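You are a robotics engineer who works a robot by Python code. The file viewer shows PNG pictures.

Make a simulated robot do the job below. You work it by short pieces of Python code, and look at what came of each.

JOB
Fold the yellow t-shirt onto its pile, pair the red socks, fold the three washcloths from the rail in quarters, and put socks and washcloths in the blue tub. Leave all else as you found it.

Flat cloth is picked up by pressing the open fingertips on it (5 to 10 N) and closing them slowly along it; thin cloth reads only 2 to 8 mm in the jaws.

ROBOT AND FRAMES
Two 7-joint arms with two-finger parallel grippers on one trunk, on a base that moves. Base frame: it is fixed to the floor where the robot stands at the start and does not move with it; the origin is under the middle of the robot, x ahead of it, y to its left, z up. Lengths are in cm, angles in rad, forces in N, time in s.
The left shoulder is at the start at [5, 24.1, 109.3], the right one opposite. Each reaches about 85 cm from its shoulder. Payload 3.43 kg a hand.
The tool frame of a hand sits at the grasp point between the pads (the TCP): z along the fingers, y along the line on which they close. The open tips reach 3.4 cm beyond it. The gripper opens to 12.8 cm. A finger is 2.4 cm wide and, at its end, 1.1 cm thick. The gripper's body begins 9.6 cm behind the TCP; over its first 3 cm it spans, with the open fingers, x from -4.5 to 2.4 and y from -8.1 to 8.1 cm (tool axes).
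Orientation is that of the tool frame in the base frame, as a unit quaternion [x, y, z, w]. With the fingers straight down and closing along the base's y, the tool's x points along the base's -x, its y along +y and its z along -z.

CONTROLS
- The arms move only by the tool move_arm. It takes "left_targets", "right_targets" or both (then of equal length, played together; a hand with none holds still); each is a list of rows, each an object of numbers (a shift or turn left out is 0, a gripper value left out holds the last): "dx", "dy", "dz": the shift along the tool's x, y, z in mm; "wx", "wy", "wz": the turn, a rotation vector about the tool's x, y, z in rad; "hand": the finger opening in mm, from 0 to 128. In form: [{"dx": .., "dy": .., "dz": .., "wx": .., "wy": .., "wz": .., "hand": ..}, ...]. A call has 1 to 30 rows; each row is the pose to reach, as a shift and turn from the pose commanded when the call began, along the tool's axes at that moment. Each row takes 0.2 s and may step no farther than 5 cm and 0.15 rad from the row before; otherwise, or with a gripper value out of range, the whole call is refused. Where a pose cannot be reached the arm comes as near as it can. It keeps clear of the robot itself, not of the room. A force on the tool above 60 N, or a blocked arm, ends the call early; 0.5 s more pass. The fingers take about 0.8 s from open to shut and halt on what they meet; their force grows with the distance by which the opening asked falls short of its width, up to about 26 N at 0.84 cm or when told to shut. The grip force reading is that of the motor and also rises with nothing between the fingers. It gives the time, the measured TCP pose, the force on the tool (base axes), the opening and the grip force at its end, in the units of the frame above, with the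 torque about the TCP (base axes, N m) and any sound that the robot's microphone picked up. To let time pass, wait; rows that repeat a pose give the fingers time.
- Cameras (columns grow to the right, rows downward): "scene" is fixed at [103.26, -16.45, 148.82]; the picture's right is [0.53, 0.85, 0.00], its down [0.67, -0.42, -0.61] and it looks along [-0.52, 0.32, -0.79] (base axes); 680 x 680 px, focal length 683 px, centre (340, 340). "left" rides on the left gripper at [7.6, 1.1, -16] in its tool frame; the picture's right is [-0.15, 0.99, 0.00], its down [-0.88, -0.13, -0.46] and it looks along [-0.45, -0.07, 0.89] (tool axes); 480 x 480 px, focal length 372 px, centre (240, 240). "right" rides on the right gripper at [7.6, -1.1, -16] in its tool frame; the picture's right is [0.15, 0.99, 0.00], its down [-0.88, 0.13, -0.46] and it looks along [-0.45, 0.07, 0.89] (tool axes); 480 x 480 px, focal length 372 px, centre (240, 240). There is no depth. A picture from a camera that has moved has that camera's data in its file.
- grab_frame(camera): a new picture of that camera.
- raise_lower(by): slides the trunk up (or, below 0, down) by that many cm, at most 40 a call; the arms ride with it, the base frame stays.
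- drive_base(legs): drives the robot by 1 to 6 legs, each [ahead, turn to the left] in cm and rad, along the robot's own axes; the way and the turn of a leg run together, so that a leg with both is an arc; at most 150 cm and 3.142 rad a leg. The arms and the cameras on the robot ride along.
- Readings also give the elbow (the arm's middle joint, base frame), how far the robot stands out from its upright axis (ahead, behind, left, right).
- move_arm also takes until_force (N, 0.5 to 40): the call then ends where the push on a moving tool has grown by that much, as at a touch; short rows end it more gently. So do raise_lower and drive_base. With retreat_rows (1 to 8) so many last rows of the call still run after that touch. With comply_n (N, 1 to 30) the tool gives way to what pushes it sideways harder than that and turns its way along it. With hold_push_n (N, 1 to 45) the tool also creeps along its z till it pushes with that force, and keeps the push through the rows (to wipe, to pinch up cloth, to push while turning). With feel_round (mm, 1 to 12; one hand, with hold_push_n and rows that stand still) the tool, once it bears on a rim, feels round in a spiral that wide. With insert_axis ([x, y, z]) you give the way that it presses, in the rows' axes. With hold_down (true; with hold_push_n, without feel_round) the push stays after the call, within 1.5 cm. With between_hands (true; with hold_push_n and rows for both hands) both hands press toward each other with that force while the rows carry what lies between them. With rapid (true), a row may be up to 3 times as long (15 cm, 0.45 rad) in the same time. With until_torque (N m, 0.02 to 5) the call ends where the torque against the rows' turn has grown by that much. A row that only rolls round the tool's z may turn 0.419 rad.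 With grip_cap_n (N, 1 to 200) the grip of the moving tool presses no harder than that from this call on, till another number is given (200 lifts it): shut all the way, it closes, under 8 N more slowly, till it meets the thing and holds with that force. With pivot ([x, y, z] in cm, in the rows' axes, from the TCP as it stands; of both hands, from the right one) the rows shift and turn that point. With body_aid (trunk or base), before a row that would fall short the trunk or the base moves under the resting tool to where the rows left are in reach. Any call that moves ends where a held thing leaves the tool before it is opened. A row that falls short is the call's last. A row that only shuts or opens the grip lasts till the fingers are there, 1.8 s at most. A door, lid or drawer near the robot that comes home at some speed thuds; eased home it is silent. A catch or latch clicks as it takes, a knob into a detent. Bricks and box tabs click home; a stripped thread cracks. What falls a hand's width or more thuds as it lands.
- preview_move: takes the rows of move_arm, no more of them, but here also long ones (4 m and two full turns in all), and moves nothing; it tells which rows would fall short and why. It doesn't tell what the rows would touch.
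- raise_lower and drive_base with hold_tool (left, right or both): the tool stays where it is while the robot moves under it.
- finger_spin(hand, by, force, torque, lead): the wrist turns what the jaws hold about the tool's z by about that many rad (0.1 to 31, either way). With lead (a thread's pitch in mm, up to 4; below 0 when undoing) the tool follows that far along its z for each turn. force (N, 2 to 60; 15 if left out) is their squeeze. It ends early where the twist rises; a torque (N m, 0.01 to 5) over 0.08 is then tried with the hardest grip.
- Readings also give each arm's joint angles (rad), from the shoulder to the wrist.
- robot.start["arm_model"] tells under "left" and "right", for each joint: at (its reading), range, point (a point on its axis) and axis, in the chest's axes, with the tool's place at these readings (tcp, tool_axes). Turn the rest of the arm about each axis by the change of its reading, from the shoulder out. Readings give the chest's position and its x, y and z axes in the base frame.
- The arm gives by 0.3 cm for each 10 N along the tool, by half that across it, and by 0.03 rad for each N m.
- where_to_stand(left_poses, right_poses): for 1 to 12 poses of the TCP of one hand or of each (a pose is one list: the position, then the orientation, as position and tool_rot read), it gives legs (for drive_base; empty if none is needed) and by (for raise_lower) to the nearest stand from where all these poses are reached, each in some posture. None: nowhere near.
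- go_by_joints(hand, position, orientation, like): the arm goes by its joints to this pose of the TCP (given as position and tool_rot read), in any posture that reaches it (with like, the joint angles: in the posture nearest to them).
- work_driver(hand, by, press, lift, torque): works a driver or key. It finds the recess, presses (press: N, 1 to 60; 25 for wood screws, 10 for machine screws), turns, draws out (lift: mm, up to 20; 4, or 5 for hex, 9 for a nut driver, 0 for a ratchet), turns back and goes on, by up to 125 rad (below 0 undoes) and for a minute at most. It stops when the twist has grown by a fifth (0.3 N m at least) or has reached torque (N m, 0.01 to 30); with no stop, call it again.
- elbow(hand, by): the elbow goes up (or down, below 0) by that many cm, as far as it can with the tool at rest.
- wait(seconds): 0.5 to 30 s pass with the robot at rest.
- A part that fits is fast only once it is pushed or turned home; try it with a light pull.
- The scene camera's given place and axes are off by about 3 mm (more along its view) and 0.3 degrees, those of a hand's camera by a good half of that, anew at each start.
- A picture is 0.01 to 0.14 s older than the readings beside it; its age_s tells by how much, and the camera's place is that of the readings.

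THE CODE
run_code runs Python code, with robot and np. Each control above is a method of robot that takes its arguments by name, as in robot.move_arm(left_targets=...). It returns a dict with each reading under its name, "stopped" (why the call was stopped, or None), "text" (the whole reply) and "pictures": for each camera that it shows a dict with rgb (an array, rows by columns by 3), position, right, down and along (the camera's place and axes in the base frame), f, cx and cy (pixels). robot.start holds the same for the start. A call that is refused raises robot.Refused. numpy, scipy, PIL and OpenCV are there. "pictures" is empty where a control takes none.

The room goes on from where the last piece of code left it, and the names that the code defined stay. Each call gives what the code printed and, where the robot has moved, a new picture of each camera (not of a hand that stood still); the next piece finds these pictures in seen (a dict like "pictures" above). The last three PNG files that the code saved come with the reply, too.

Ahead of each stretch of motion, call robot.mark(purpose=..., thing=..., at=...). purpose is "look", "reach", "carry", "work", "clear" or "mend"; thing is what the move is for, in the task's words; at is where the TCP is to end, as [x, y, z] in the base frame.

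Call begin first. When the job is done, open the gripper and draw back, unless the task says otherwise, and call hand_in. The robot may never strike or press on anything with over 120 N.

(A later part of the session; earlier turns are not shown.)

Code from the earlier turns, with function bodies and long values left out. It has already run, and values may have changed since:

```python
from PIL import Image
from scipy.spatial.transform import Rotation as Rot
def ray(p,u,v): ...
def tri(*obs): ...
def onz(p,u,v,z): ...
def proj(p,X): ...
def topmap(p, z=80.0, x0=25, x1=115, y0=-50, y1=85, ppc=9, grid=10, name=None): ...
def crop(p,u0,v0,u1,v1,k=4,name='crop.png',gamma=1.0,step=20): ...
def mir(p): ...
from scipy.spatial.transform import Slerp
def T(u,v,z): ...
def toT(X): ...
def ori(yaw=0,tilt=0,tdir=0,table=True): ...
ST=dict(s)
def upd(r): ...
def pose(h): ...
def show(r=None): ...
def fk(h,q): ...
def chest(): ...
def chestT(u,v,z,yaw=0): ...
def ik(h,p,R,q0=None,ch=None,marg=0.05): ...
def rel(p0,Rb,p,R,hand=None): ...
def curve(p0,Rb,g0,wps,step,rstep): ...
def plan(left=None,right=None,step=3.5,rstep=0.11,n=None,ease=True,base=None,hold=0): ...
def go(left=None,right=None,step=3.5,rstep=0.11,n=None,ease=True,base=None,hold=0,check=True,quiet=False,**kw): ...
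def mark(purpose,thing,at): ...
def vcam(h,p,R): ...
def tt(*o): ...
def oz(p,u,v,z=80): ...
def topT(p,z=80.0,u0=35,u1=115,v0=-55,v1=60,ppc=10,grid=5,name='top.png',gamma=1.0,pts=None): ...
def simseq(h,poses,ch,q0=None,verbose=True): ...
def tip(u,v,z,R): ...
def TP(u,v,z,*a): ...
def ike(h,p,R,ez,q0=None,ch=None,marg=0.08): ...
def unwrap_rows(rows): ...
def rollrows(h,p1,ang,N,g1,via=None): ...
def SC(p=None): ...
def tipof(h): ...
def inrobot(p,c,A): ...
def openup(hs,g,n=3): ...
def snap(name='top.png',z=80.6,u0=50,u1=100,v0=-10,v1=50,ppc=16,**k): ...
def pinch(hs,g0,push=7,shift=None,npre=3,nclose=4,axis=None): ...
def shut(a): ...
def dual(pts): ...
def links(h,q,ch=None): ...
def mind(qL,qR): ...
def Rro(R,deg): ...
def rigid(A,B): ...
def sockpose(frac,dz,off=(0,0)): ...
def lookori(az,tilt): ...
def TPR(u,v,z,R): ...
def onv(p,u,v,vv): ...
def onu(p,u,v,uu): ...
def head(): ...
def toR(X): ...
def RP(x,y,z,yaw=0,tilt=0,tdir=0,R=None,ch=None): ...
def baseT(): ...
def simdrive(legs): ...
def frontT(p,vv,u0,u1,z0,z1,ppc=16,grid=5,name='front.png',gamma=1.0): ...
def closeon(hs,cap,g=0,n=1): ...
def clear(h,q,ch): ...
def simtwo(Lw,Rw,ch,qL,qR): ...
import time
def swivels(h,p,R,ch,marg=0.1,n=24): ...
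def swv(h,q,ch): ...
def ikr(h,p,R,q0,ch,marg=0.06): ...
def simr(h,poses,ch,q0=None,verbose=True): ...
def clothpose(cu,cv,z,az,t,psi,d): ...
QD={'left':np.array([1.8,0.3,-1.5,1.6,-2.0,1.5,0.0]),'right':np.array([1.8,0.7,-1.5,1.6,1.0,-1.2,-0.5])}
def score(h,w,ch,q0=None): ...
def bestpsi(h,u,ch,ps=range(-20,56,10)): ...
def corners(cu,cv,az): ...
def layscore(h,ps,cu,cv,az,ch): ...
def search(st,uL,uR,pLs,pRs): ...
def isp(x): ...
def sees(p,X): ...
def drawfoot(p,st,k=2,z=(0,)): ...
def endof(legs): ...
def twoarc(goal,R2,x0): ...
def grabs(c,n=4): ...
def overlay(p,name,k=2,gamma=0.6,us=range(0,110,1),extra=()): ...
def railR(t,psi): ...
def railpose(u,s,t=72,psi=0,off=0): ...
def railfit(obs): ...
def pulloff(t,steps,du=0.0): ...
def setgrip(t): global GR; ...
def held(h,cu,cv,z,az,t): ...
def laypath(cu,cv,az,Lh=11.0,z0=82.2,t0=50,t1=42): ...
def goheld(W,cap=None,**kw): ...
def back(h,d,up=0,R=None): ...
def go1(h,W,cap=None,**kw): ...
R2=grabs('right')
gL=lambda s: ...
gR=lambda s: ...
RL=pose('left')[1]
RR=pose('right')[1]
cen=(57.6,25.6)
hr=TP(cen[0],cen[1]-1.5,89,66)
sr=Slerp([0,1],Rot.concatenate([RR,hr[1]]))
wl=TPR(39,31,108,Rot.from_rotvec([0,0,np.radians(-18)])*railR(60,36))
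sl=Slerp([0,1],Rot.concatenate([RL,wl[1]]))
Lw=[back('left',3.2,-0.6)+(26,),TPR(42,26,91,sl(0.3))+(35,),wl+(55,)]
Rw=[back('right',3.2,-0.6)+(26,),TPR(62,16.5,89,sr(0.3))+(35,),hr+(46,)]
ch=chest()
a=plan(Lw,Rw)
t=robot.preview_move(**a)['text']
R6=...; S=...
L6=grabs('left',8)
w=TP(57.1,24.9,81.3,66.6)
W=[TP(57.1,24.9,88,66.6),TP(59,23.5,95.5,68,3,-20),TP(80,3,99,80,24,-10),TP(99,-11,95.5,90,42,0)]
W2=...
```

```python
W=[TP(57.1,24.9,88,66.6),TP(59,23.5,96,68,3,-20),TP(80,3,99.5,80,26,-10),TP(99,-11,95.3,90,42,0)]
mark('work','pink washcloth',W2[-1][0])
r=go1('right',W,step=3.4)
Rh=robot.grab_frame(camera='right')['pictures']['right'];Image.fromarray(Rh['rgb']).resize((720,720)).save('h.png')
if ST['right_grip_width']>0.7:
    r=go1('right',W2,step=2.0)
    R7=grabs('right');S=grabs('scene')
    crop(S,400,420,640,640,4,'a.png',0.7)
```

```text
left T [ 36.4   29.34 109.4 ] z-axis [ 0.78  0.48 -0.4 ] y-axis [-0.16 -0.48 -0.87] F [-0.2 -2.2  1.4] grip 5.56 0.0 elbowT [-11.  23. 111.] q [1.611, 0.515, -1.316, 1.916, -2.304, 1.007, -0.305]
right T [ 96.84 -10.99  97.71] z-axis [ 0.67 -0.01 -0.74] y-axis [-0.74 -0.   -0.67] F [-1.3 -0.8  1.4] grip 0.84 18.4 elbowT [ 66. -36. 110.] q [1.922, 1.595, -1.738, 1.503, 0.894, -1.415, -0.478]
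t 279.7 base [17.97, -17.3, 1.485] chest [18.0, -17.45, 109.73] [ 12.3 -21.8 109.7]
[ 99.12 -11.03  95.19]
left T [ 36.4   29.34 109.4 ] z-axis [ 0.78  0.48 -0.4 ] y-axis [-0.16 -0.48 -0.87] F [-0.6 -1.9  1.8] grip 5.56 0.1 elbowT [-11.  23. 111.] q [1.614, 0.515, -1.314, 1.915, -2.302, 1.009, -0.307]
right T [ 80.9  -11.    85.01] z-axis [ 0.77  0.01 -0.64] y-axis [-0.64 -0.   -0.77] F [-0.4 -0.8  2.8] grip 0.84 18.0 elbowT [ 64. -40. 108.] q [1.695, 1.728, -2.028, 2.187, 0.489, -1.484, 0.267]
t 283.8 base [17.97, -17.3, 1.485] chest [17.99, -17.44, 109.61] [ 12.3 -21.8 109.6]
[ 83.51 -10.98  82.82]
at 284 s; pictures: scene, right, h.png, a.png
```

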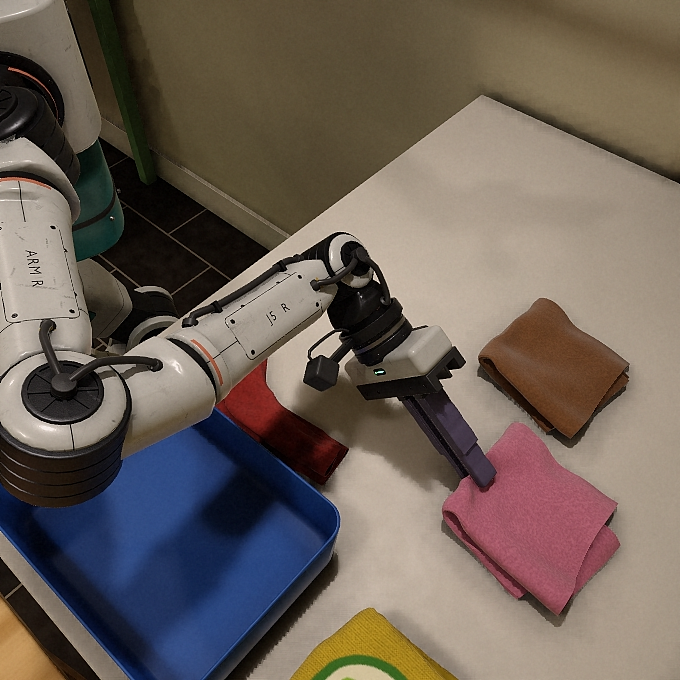

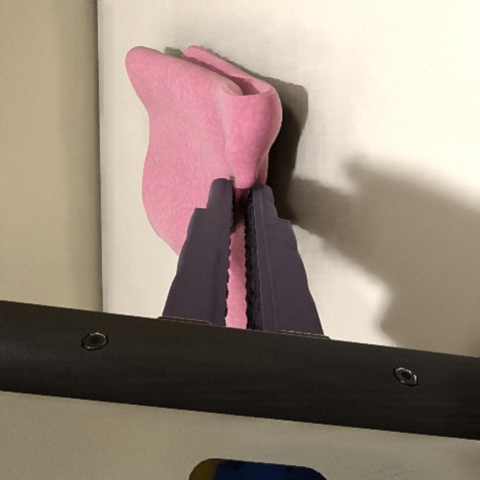

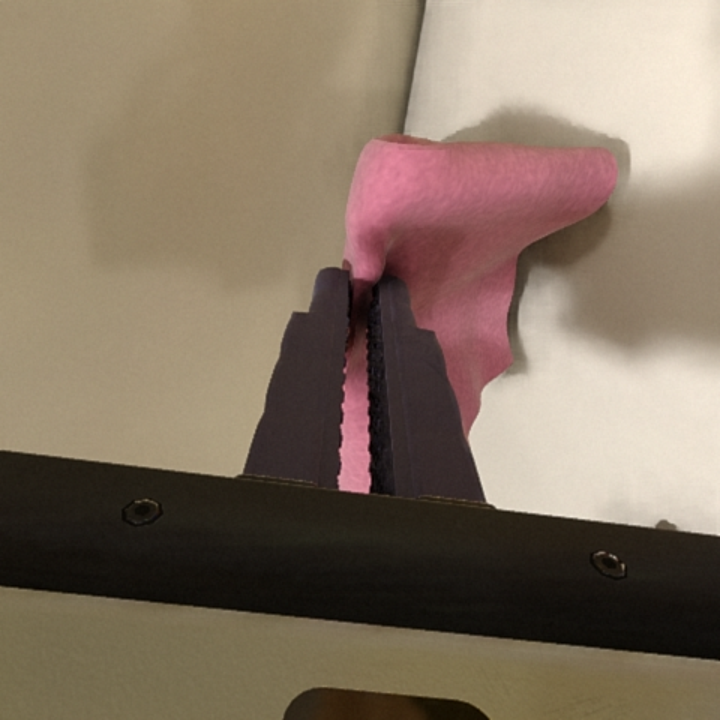

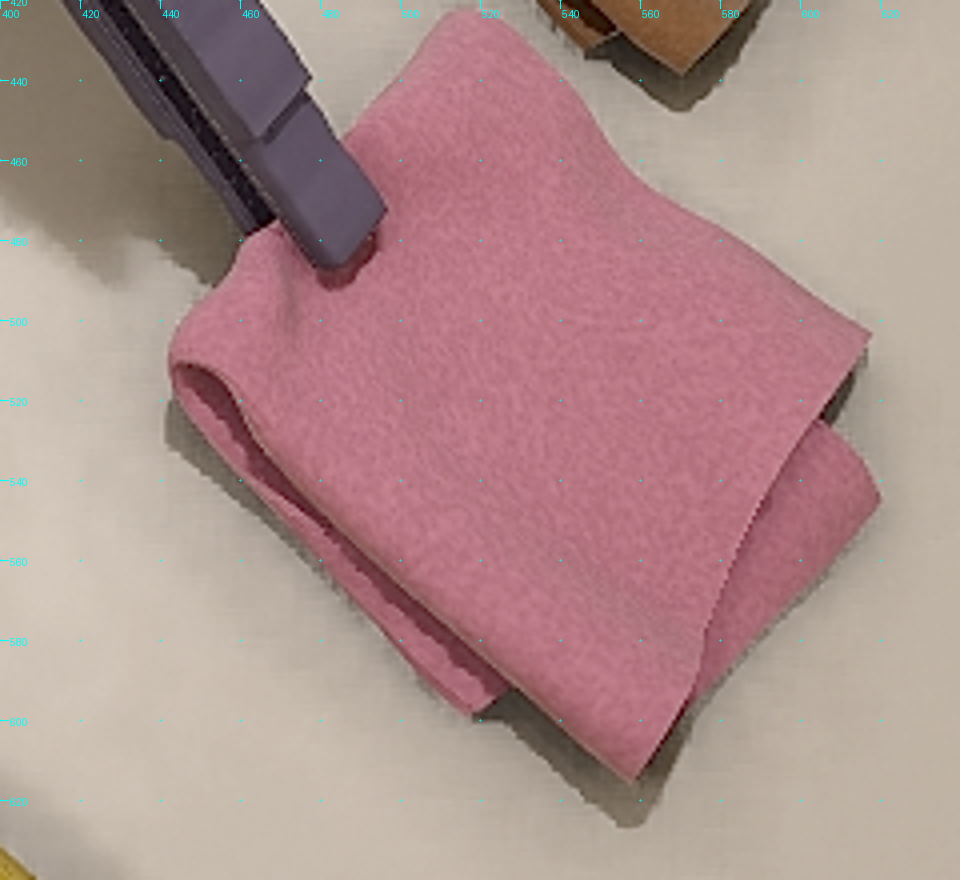

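```python
topT(SC(S),z=81.3,u0=70,u1=104,v0=-22,v1=20,ppc=24,name='t.png',gamma=0.7)
crop(S,540,480,640,620,8,'a.png',1.0,step=10);crop(R7,110,30,300,200,5,'b.png',1.0)
```

```text
at 284 s; pictures: t.png, a.png, b.png
```

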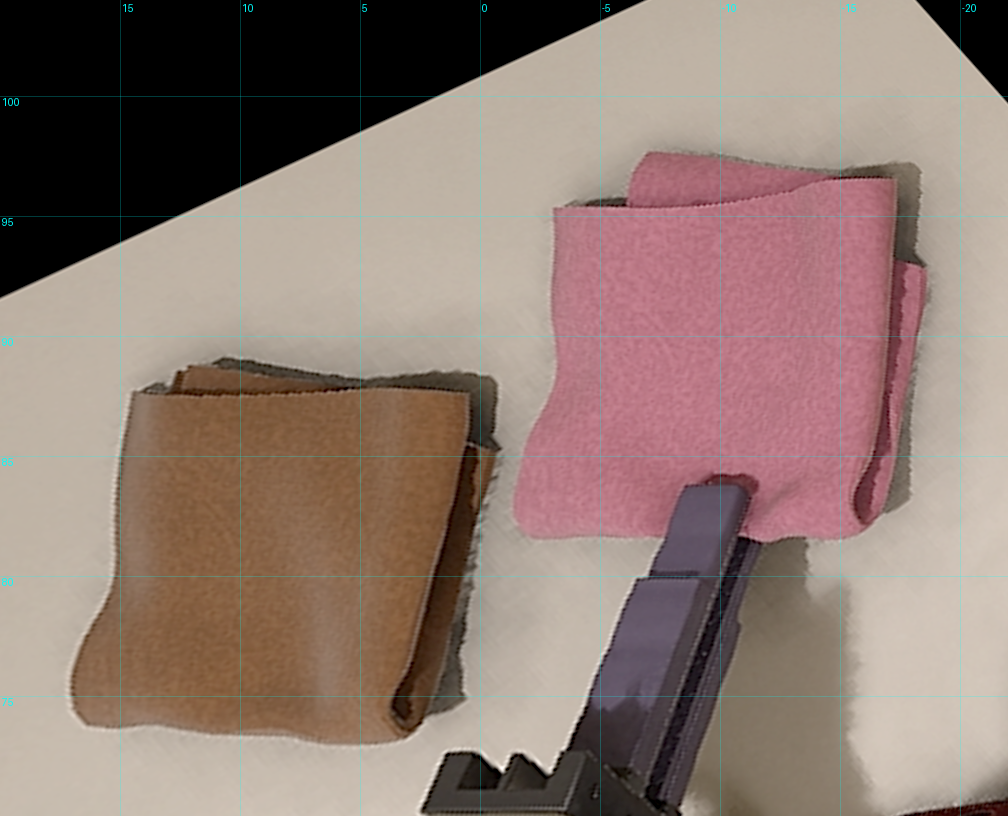

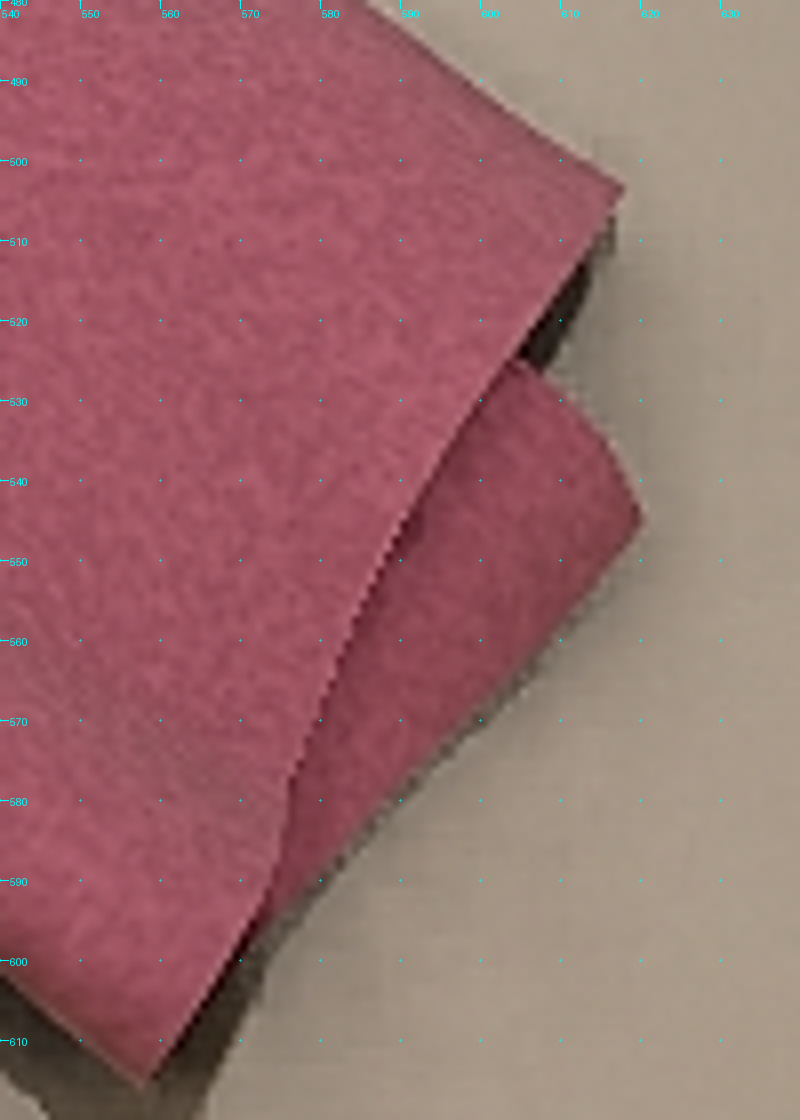

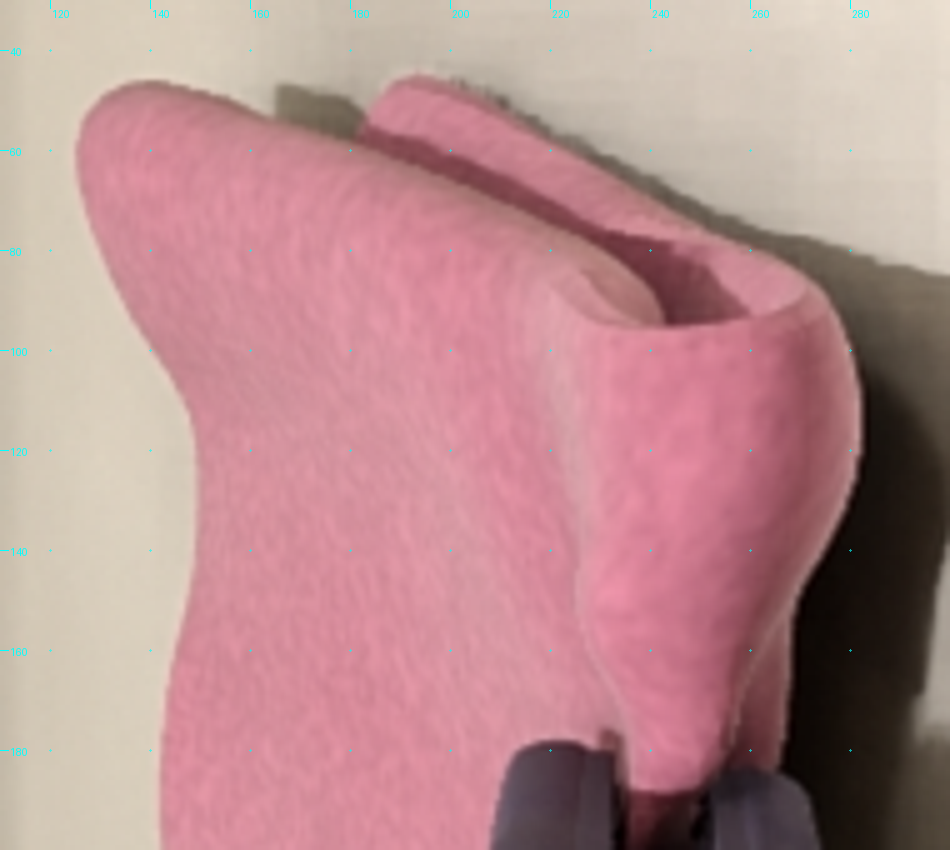

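```python
def clothpose(cu,cv,z,az,t,psi,d):
    R=Rot.from_rotvec([0,0,np.radians(az-90)])*railR(t,psi);a=np.radians(az)
    return TPR(cu+d*np.sin(a),cv-d*np.cos(a),z,R)
t0=time.time()
for st in [(18,0,109.6,45),(18,-3,109.6,45),(18,-3,109.6,52),(17,-1,109.6,55),(18,-4,116,48),(18,2,109.6,38)]:
    ch=chestT(*st);print('STAND',st)
    for nm,h,u in [('L','left',75.3),('R','right',96)]:
        o=[(min(score(h,railpose(u,s,58,p),ch) for s in (1.9,-4,-9)),p) for p in (20,28,36,44,52)]
        print('  ',nm,' '.join('%d:%.1f%s'%(p,s[0],s[1]) for s,p in o))
print(time.time()-t0)
```

```text
STAND (18, 0, 109.6, 45)
   L 20:-5.1j2 28:-2.5j2 36:-0.1j2 44:0.3rail 52:-0.4rail
   R 20:-4.0j4 28:-2.6j4 36:-1.5j4 44:-1.0j4 52:-1.0j4
STAND (18, -3, 109.6, 45)
   L 20:-5.0j2 28:-2.5j2 36:-0.1j2 44:0.6rail 52:-0.2rail
   R 20:-5.6j4 28:-4.2j4 36:-3.3j4 44:-2.9j4 52:-3.1j4
STAND (18, -3, 109.6, 52)
   L 20:-7.8j2 28:-5.2j2 36:-2.9j2 44:-0.8j2 52:0.3j2
   R 20:-3.3j4 28:-1.9j4 36:-0.9j4 44:-0.4j4 52:-0.5j4
STAND (17, -1, 109.6, 55)
   L 20:-9.9j2 28:-7.3j2 36:-5.0j2 44:-2.8j2 52:-1.0j2
   R 20:-2.0j4 28:-0.5j4 36:0.1far 44:0.5far 52:0.5far
STAND (18, -4, 116, 48)
   L 20:-4.9j2 28:-2.3j2 36:0.0j2 44:0.7j2 52:0.1rail
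   R 20:-3.5j4 28:-2.2j4 36:-1.3j4 44:-1.0j4 52:-1.3j4
STAND (18, 2, 109.6, 38)
   L 20:-2.9j2 28:0.0j2 36:0.3rail 44:-0.5rail 52:-1.2rail
   R 20:-5.3j4 28:-3.9j4 36:-2.9j4 44:-2.3j4 52:-2.3j4
6.06404972076416
at 284 s; pictures: none, as the robot has not moved
```

```python
t0=time.time();res=[]
for t in (62,70):
  for z in (109.6,121):
    for v in (0,3,6):
      for hd in (42,47,52):
        ch=chestT(18,v,z,hd);b=[]
        for h,u,ps in [('left',75.3,(32,38,44,50)),('right',95.8,(40,46))]:
            b.append(max((min(score(h,railpose(u,s,t,p),ch) for s in (1.9,-6)),p) for p in ps))
        res.append((round(min(b[0][0][0],b[1][0][0]),2),t,z,v,hd,['%d %.1f%s'%(x[1],*x[0]) for x in b]))
for x in sorted(res,reverse=True)[:14]: print(x)
print([x for x in sorted(res,reverse=True) if x[2]<110][:4],time.time()-t0)
```

```text
(np.float64(0.43), 62, 121, 0, 47, ['38 0.4j2', '46 1.3far'])
(np.float64(0.42), 62, 121, 3, 42, ['32 0.4j2', '46 1.3far'])
(np.float64(0.38), 70, 121, 3, 42, ['32 0.4j5', '46 1.7far'])
(np.float64(0.37), 70, 121, 0, 42, ['32 0.4j5', '40 0.7far'])
(np.float64(0.36), 70, 121, 0, 47, ['38 0.4j5', '40 1.7far'])
(np.float64(0.32), 62, 121, 0, 52, ['50 0.3rail', '40 2.2rail'])
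(np.float64(0.31), 62, 121, 3, 47, ['38 0.3j2', '40 2.2rail'])
(np.float64(0.28), 70, 121, 3, 47, ['38 0.3j2', '40 2.2rail'])
(np.float64(0.27), 62, 109.6, 3, 47, ['44 0.3rail', '46 1.1far'])
(np.float64(0.26), 70, 121, 0, 52, ['44 0.3j2', '40 2.2rail'])
(np.float64(0.26), 62, 109.6, 0, 52, ['50 0.3rail', '46 1.0far'])
(np.float64(0.25), 62, 121, 6, 42, ['32 0.3j2', '40 2.2rail'])
(np.float64(0.21), 70, 109.6, 0, 47, ['44 0.2rail', '46 0.7far'])
(np.float64(0.2), 62, 121, 0, 42, ['32 0.6j2', '46 0.2far'])
[(np.float64(0.27), 62, 109.6, 3, 47, ['44 0.3rail', '46 1.1far']), (np.float64(0.26), 62, 109.6, 0, 52, ['50 0.3rail', '46 1.0far']), (np.float64(0.21), 70, 109.6, 0, 47, ['44 0.2rail', '46 0.7far']), (np.float64(0.17), 70, 109.6, 3, 42, ['38 0.2rail', '46 0.7far'])] 12.703353881835938
at 284 s; pictures: none, as the robot has not moved
```

```python
print('teal front',tt((R2,439.5,95),(L6,150,38)),'back',tt((R2,377,85),(L6,122,57)),'edge',onv(R2,255,51,43.7))
ch=chest()
for t in (72,80,86):
    print(t,[(p,'%.1f%s'%score('right',railpose(74.8,1.5,t,p),ch),round(np.linalg.norm(railpose(74.8,1.5,t,p)[0]-railR(t,p).apply([0,0,23.6])-links('right',QD['right'],ch)[0]),1)) for p in (18,24,30,36)])
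for u in (44,47):
    print(u,'R slide end',[(t,p,'%.1f%s'%score('right',railpose(u,1.5,t,p),ch)) for t in (85,95) for p in (10,24)])
    print(u,'L',[(t,p,'%.1f%s'%score('left',railpose(u,1.9,t,p),ch)) for t in (58,) for p in (26,32,38)])
    print(u+21,'R',[(t,p,'%.1f%s'%score('right',railpose(u+21,1.9,t,p),ch)) for t in (58,) for p in (8,16,24)])
```

```text
teal front (array([ 72. ,  43.2, 106.2]), array([0.1, 0.1])) back (array([ 72.3,  46.6, 109. ]), array([0.09, 0.09])) edge [ 72.3  43.7 120.6]
72 [(18, '0.8far', np.float64(59.4)), (24, '1.0far', np.float64(58.9)), (30, '1.1far', np.float64(58.8)), (36, '1.0far', np.float64(59.0))]
80 [(18, '1.6far', np.float64(57.9)), (24, '1.8far', np.float64(57.4)), (30, '1.8far', np.float64(57.3)), (36, '1.7far', np.float64(57.7))]
86 [(18, '2.0far', np.float64(57.0)), (24, '2.2far', np.float64(56.6)), (30, '2.2far', np.float64(56.6)), (36, '2.0far', np.float64(57.0))]
44 R slide end [(85, 10, '2.8j2'), (85, 24, '2.2j2'), (95, 10, '2.8j2'), (95, 24, '2.3j2')]
44 L [(58, 26, '1.0j2'), (58, 32, '1.3j2'), (58, 38, '1.6j2')]
65 R [(58, 8, '0.3far'), (58, 16, '0.7far'), (58, 24, '0.9far')]
47 R slide end [(85, 10, '3.0j2'), (85, 24, '2.4j2'), (95, 10, '3.0j2'), (95, 24, '2.5j2')]
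47 L [(58, 26, '0.3far'), (58, 32, '0.9j2'), (58, 38, '1.2j2')]
68 R [(58, 8, '-0.2j4'), (58, 16, '0.2far'), (58, 24, '0.4far')]
at 284 s; pictures: none, as the robot has not moved
```

```python
hr=railpose(77.3,-5,82,26);sr=Slerp([0,1],Rot.concatenate([ori(90,42,0),hr[1]]))
W=[TP(80.5,-11,84.2,90,45,0)+(30,),TPR(79,-8,90,sr(0.06))+(36,),TPR(77,18,109,sr(0.55))+(50,),hr+(55,)]
simr('right',W+[railpose(77.3,1.5,82,26),railpose(46,1.5,82,26)],chest())
t=robot.preview_move(**plan(right=W,step=4.0,rstep=0.125))['text'];print(t[:200])
if 'every row is in reach' in t:
    mark('clear','pink washcloth',W[1][0])
    openup(['right'],26,2)
    mark('reach','teal washcloth',railpose(77.3,1.5,82,26)[0])
    r=go(right=W,step=4.0,rstep=0.125)
    R2=grabs('right');overlay(R2,'r.png')
```

```text
r [ 80. -11.  84.] err 0.00 elb [ 64. -40. 111.] wristR [ 28. -42. 103.] d30 wall 65 rail 58 q [ 1.2  1.7 -1.5  2.3  0.7 -1.5  0.3] lim j4 0.25
r [79. -8. 90.] err 0.00 elb [ 65. -39. 110.] wristR [ 29. -40. 109.] d29 wall 64 rail 56 q [ 1.5  1.7 -1.5  2.3  0.8 -1.6  0.1] lim j4 0.22
r [ 77.  18. 109.] err 0.00 elb [ 67. -24. 113.] wristR [ 40. -33. 120.] d37 wall 51 rail 42 q [ 1.8  1.2 -1.5  2.   0.7 -1.5 -0.2] lim j6 0.55
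r [ 75.  40. 121.] err 0.00 elb [ 64. -13. 116.] wristR [ 54. -33. 124.] d52 wall 38 rail 29 q [ 1.8  0.8 -1.5  1.3  0.7 -0.7 -0.7] lim j3 1.05
r [ 78.  46. 120.] err 0.00 elb [ 60.  -6. 116.] wristR [ 61. -34. 123.] d58 wall 32 rail 23 q [ 1.8  0.5 -1.5  0.7  0.9 -0.5 -1. ] lim j4 0.71
r [ 47.  46. 120.] err 0.00 elb [ 53.  -1. 118.] wristR [ 49.  -5. 123.] d50 wall 32 rail 23 q [ 1.8  0.3 -1.5  1.3  0.4 -1.2 -0.3] lim j2 0.67
every row is in reach
left T [ 36.41  29.32 109.4 ] z-axis [ 0.78  0.48 -0.4 ] y-axis [-0.16 -0.48 -0.87] F [ 0.7 -1.2  1.7] grip 5.56 0.0 elbowT [-11.  23. 111.] q [1.614, 0.513, -1.314, 1.915, -2.3, 1.009, -0.309]
right T [ 73.35  36.72 121.48] z-axis [ 0.44  0.89 -0.12] y-axis [ 0.   -0.14 -0.99] F [1.9 0.4 1.2] grip 5.35 0.1 elbowT [ 64. -14. 118.] q [1.958, 0.796, -1.726, 1.267, 0.716, -0.642, -0.579]
t 288.8 base [17.97, -17.3, 1.485] chest [17.99, -17.44, 109.56] [ 12.3 -21.8 109.6]
at 289 s; pictures: scene, right, r.png
```

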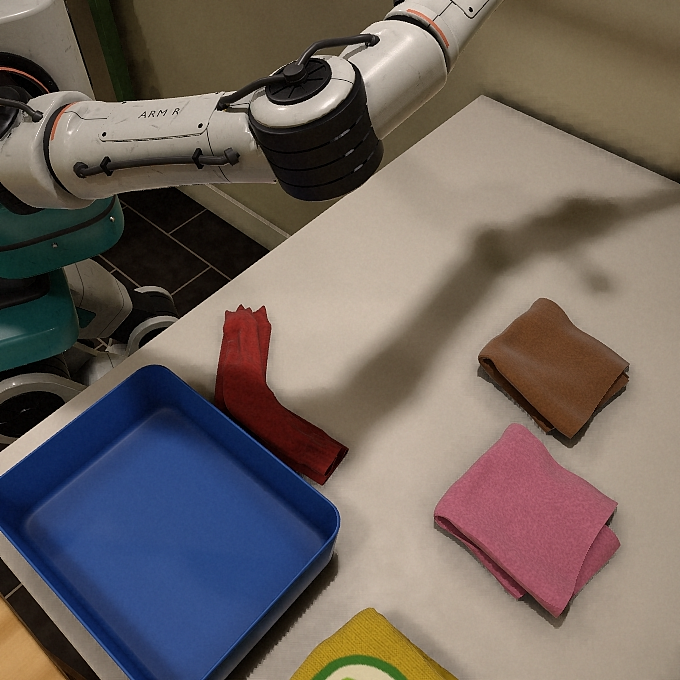

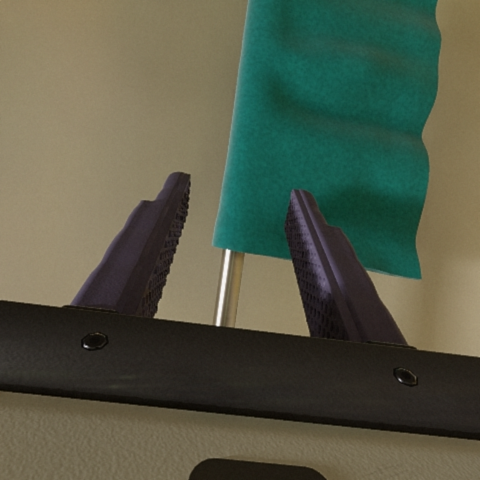

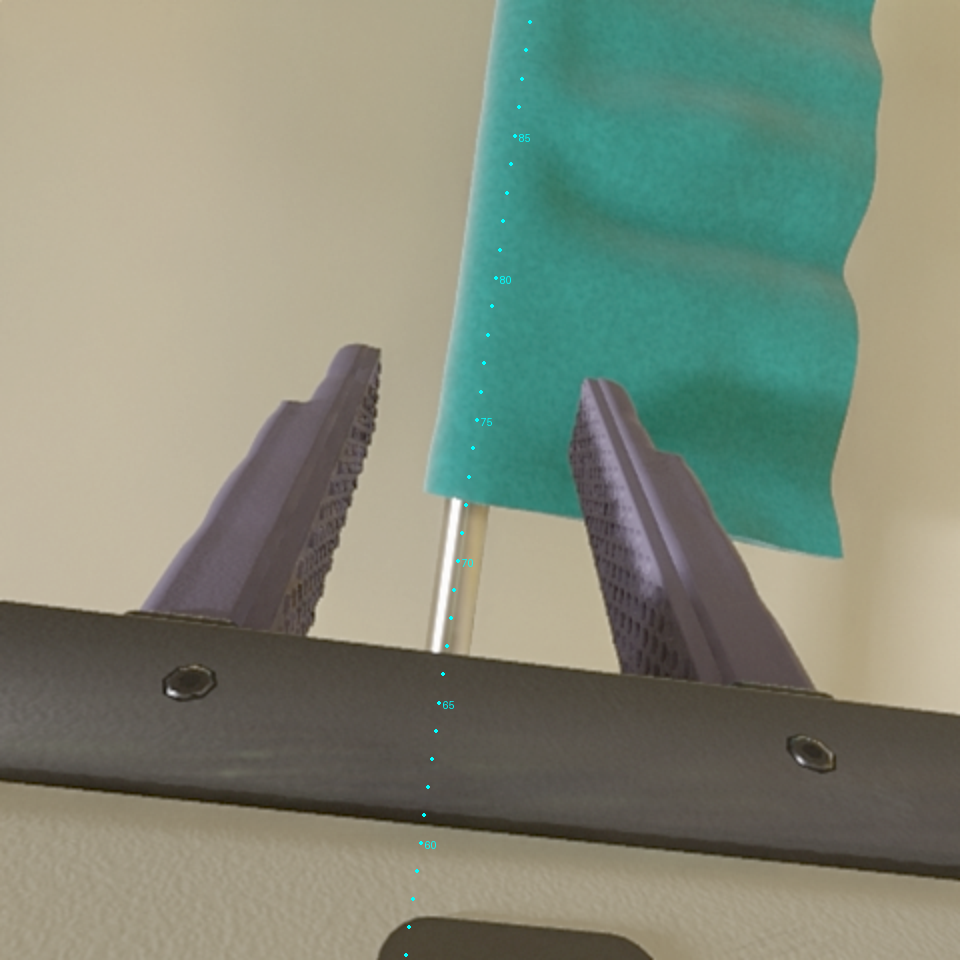

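```python
gS=lambda u,s=1.5,t=82:railpose(u,s,t,26)
mark('reach','teal washcloth',gS(77.3)[0])
r=go(right=[gS(77.3,-2.5),gS(77.3)],step=1.9,quiet=True)
r=closeon(['right'],5)
Ft=pose('right')[1].inv().apply(ST['right_force']).round(1);print(Ft)
if 1.8<ST['right_grip_width']<2.6 and abs(Ft[1])<6:
    mark('carry','teal washcloth',gS(46)[0])
    r=go1('right',[gS(61)],step=1.8)
    L6=grabs('left');crop(L6,0,0,240,240,4,'a.png',0.6)
```

```text
left T [ 36.4   29.34 109.39] z-axis [ 0.78  0.48 -0.4 ] y-axis [-0.16 -0.48 -0.87] F [ 0.2 -1.6  2. ] grip 5.56 0.1 elbowT [-11.  23. 111.] q [1.614, 0.515, -1.314, 1.915, -2.3, 1.009, -0.309]
right T [ 76.55  43.32 120.21] z-axis [ 0.44  0.89 -0.12] y-axis [ 0.   -0.14 -0.99] F [1.4 0.3 1.7] grip 2.2 4.3 elbowT [ 59.  -6. 117.] q [1.869, 0.534, -1.737, 0.745, 0.986, -0.415, -0.873]
t 293.1 base [17.97, -17.3, 1.485] chest [17.99, -17.44, 109.56] [ 12.3 -21.8 109.6]
[ 1.3 -1.7  0.7]
left T [ 36.43  29.32 109.39] z-axis [ 0.78  0.48 -0.4 ] y-axis [-0.16 -0.48 -0.87] F [ 0.2 -2.   2. ] grip 5.56 0.0 elbowT [-11.  23. 111.] q [1.611, 0.515, -1.316, 1.916, -2.304, 1.007, -0.305]
right T [ 60.3   43.31 120.21] z-axis [ 0.44  0.89 -0.12] y-axis [ 0.   -0.14 -0.99] F [5.2 0.2 2. ] grip 2.2 4.1 elbowT [ 59.  -6. 119.] q [1.916, 0.504, -1.716, 1.246, 0.552, -0.85, -0.333]
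t 295.8 base [17.97, -17.3, 1.485] chest [18.01, -17.45, 109.73] [ 12.3 -21.8 109.7]
[ 61.79  46.34 119.79]
at 296 s; pictures: scene, right, a.png
```

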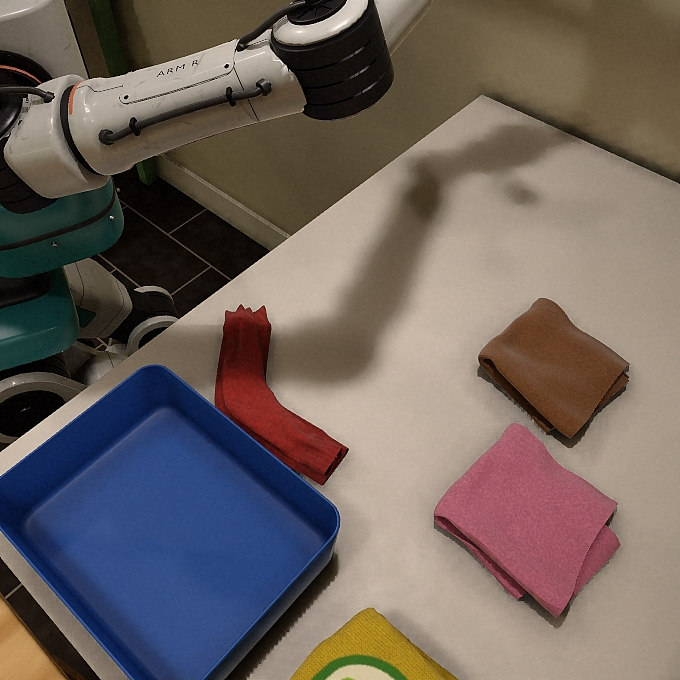

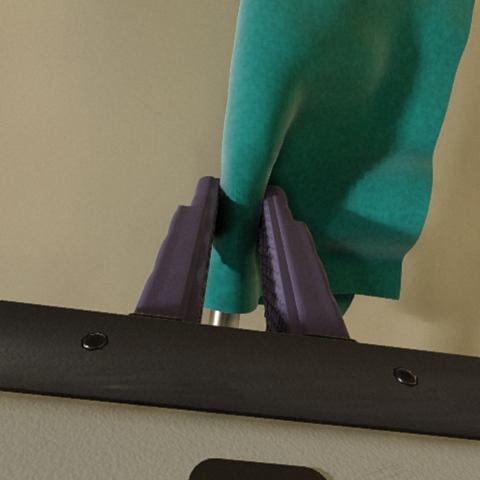

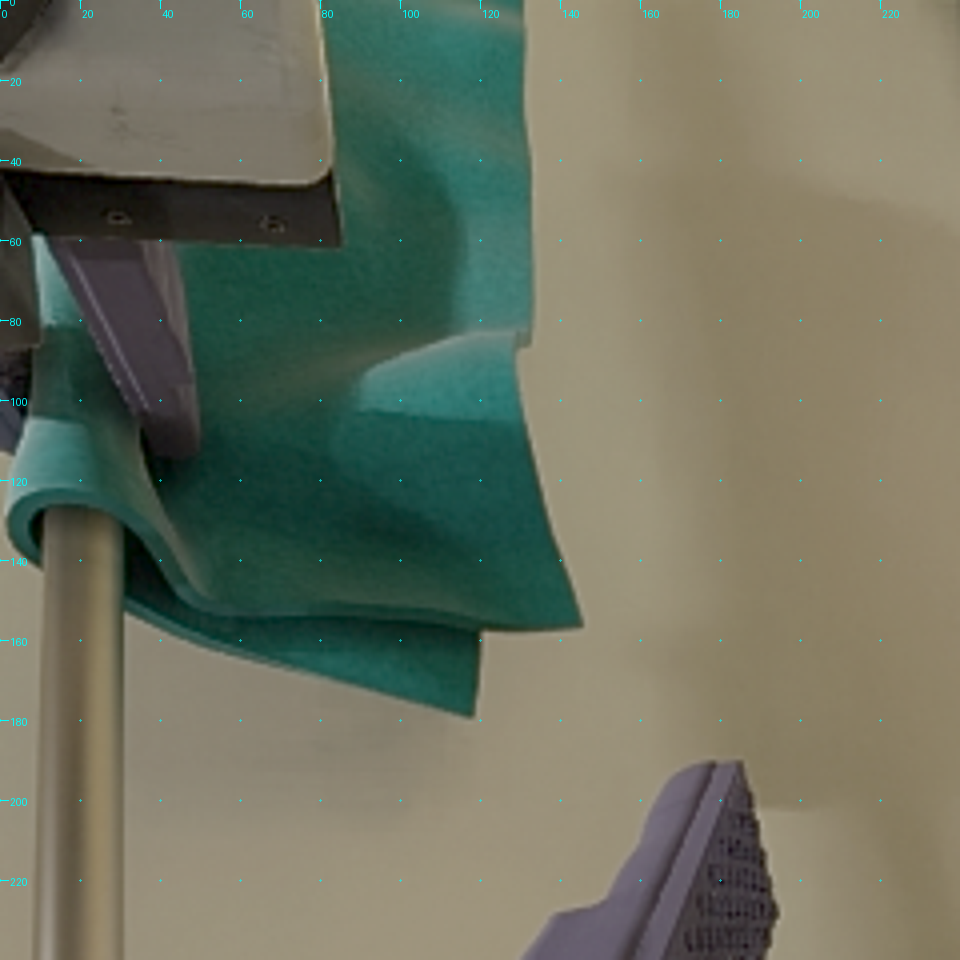

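```python
R3=grabs('right')
print('now L',[onv(L6,x,y,43.7) for x,y in[(145,156),(129,95),(133,60),(131,20),(131,2)]])
print('now R',[onv(R3,x,y,43.7) for x,y in[(399,298),(420,235),(434,150),(452,85),(474,5)]])
print('before R',[onv(R2,x,y,43.7) for x,y in[(421,278),(416,235),(428,165),(422,135),(440,40),(436,5)]])
print('corner',tt((L6,145,156),(R3,399,298)))
```

```text
now L [array([ 53.5,  43.7, 109.2]), array([ 61.9,  43.7, 109.7]), array([ 67.9,  43.7, 108.6]), array([ 75.7,  43.7, 107.9]), array([ 79.6,  43.7, 107.5])]
now R [array([ 57.9,  43.7, 110.8]), array([ 61.4,  43.7, 110.1]), array([ 66.1,  43.7, 110. ]), array([ 69.7,  43.7, 109.4]), array([ 74.2,  43.7, 108.8])]
before R [array([ 71.9,  43.7, 105.8]), array([ 75. ,  43.7, 106.7]), array([ 80.3,  43.7, 106.5]), array([ 82.4,  43.7, 107.3]), array([ 89.5,  43.7, 106.9]), array([ 91.9,  43.7, 107.6])]
corner (array([ 57.3,  47.9, 107.9]), array([0.1, 0.1]))
at 296 s; pictures: none, as the robot has not moved
```

```python
wl=railpose(30,-8,62,34);ch=chest()
qL=simr('left',[wl],ch);qR=simr('right',[gS(46)],ch)
samp=lambda P:np.concatenate([np.linspace(P[i],P[i+1],15) for i in range(3)])
print('arms',np.linalg.norm(samp(links('left',qL,ch))[:,None]-samp(links('right',qR,ch))[None],axis=2).min())
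a=plan(left=[wl],right=[gS(46)],step=2.0)
for x in a['right_targets']: x['hand']=0.0
t=robot.preview_move(**a)['text'];print(t[:200],len(a['right_targets']))
if 'every row is in reach' in t:
    mark('carry','teal washcloth',gS(46)[0])
    r=upd(robot.move_arm(**a));show(r)
```

```text
l [ 25.  38. 124.] err 0.00 elb [-19.  17. 124.] wristR [ 36.  17. 134.] d40 wall 33 rail 26 q [ 2.2  0.7 -1.5  1.8 -1.9  1.2 -0.3] lim j4 0.67
r [ 47.  46. 120.] err 0.00 elb [ 53.  -1. 118.] wristR [ 49.  -5. 123.] d50 wall 32 rail 23 q [ 1.8  0.3 -1.5  1.3  0.4 -1.2 -0.3] lim j2 0.67
arms 19.54228499065756
every row is in reach 13
left T [ 22.73  35.29 125.13] z-axis [ 0.55  0.74 -0.39] y-axis [-0.   -0.47 -0.88] F [ 0.3 -2.1  0.4] grip 5.56 0.1 elbowT [-16.  20. 120.] q [1.941, 0.674, -1.183, 1.833, -2.051, 1.363, -0.374]
right T [ 45.23  43.34 120.21] z-axis [ 0.44  0.89 -0.12] y-axis [ 0.   -0.14 -0.99] F [3.4 0.  1. ] grip 2.2 5.1 elbowT [ 53.  -2. 120.] q [1.943, 0.264, -1.686, 1.347, 0.515, -1.168, -0.187]
t 299.4 base [17.97, -17.3, 1.485] chest [18.0, -17.44, 109.59] [ 12.3 -21.8 109.6]
at 300 s; pictures: scene, right, left
```

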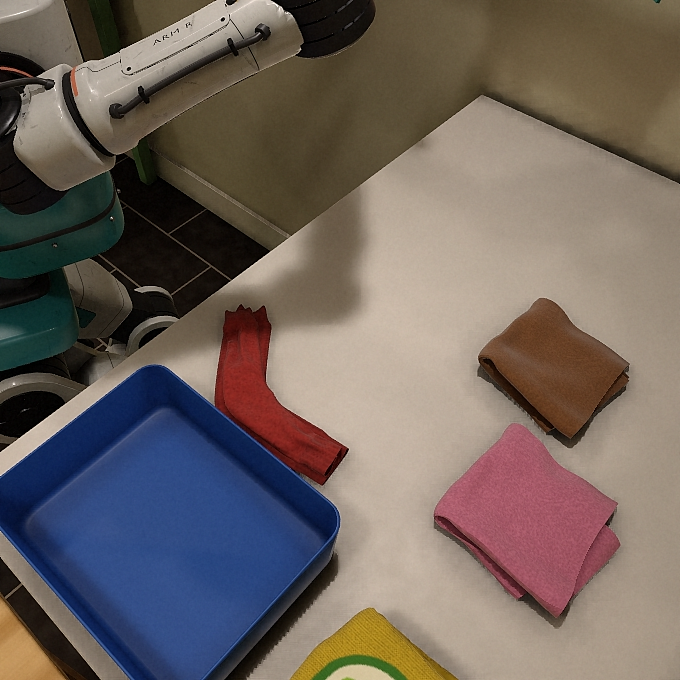

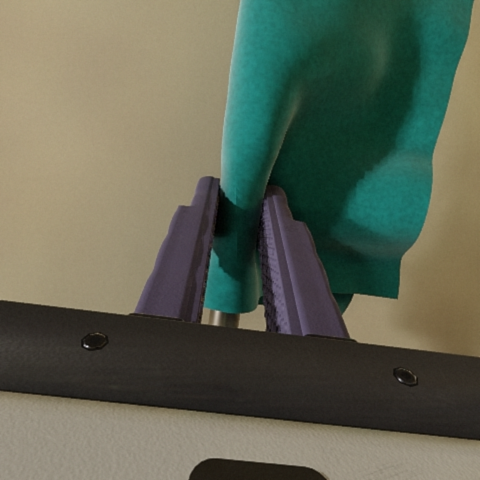

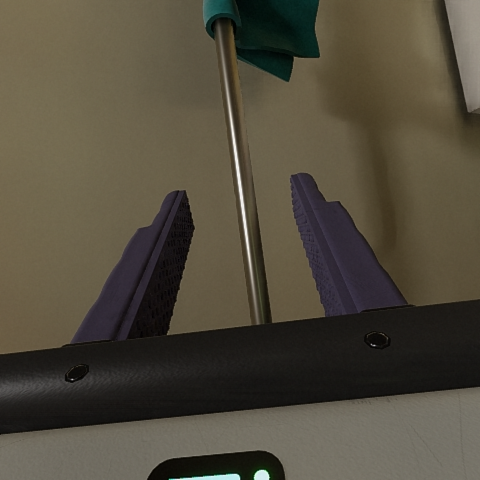

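```python
tT=61
gL=lambda s,u=44.0:railpose(u,s,tT,34);gR=lambda s,u=65.0:railpose(u,s,tT,18)
Lw=[railpose(30.5,-8,62,34),railpose(36,-7,tT,34),gL(-5)];Rw=[gS(46,-4)+(55,),railpose(55,-6,72,22)+(55,),gR(-5)+(55,)]
ch=chest();simr('left',Lw+[gL(1.7)],ch);simr('right',Rw+[gR(1.8)],ch)
t=robot.preview_move(**plan(Lw,Rw,step=3))['text'];print(t[:200])
if 'every row is in reach' in t:
    mark('reach','teal washcloth',gR(1.8)[0])
    openup(['right'],50,2)
    r=go(Lw,Rw,step=3)
    L2=grabs('left');R2=grabs('right');overlay(L2,'l.png');overlay(R2,'r.png')
```

```text
l [ 25.  38. 124.] err 0.00 elb [-18.  17. 124.] wristR [ 36.  17. 134.] d40 wall 36 rail 29 q [ 2.2  0.7 -1.5  1.8 -1.9  1.2 -0.3] lim j4 0.69
l [ 31.  39. 123.] err 0.00 elb [-12.  18. 125.] wristR [ 40.  11. 134.] d44 wall 35 rail 28 q [ 2.2  0.5 -1.5  1.7 -2.   1.2 -0.2] lim j1 0.81
l [ 41.  40. 122.] err 0.00 elb [ -3.  18. 125.] wristR [ 45.   3. 133.] d51 wall 33 rail 27 q [ 2.1  0.2 -1.5  1.3 -2.   1.1 -0.3] lim j2 0.63
l [ 45.  46. 119.] err 0.00 elb [  3.  18. 121.] wristR [ 52.   1. 130.] d56 wall 27 rail 21 q [ 2.   0.1 -1.5  1.  -2.1  1.  -0.4] lim j2 0.46
r [ 44.  41. 121.] err 0.00 elb [ 55.  -3. 119.] wristR [ 43.  -4. 124.] d45 wall 34 rail 26 q [ 1.9  0.3 -1.5  1.6  0.5 -1.4 -0.2] lim j6 0.61
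r [ 53.  39. 122.] err 0.00 elb [ 59.  -8. 121.] wristR [ 46. -14. 130.] d46 wall 38 rail 30 q [ 2.   0.6 -1.5  1.6  0.8 -1.2 -0.5] lim j6 0.79
r [ 63.  40. 122.] err 0.00 elb [ 59.  -9. 122.] wristR [ 53. -25. 135.] d54 wall 36 rail 31 q [ 2.   0.6 -1.5  1.1  1.2 -1.1 -1.1] lim j6 0.93
r [ 66.  46. 119.] err 0.00 elb [ 56.  -4. 120.] wristR [ 59. -25. 132.] d58 wall 30 rail 24 q [ 1.9  0.4 -1.5  0.7  1.3 -0.9 -1.3] lim j4 0.70
every row is in reach
left T [ 38.68  37.98 123.79] z-axis [ 0.56  0.72 -0.4 ] y-axis [ 0.   -0.49 -0.87] F [-0.7 -1.7  0.4] grip 5.56 0.0 elbowT [ -2.  20. 121.] q [1.925, 0.202, -1.29, 1.326, -2.201, 1.234, -0.36]
right T [ 62.28  37.61 124.03] z-axis [ 0.31  0.83 -0.46] y-axis [ 0.   -0.48 -0.88] F [ 1.9 -0.6  0.1] grip 5.53 0.0 elbowT [ 59.  -9. 122.] q [2.047, 0.565, -1.553, 1.114, 1.227, -1.059, -1.122]
t 304.0 base [17.97, -17.3, 1.485] chest [17.98, -17.45, 109.62] [ 12.3 -21.8 109.6]
at 304 s; pictures: scene, right, left, l.png, r.png
```

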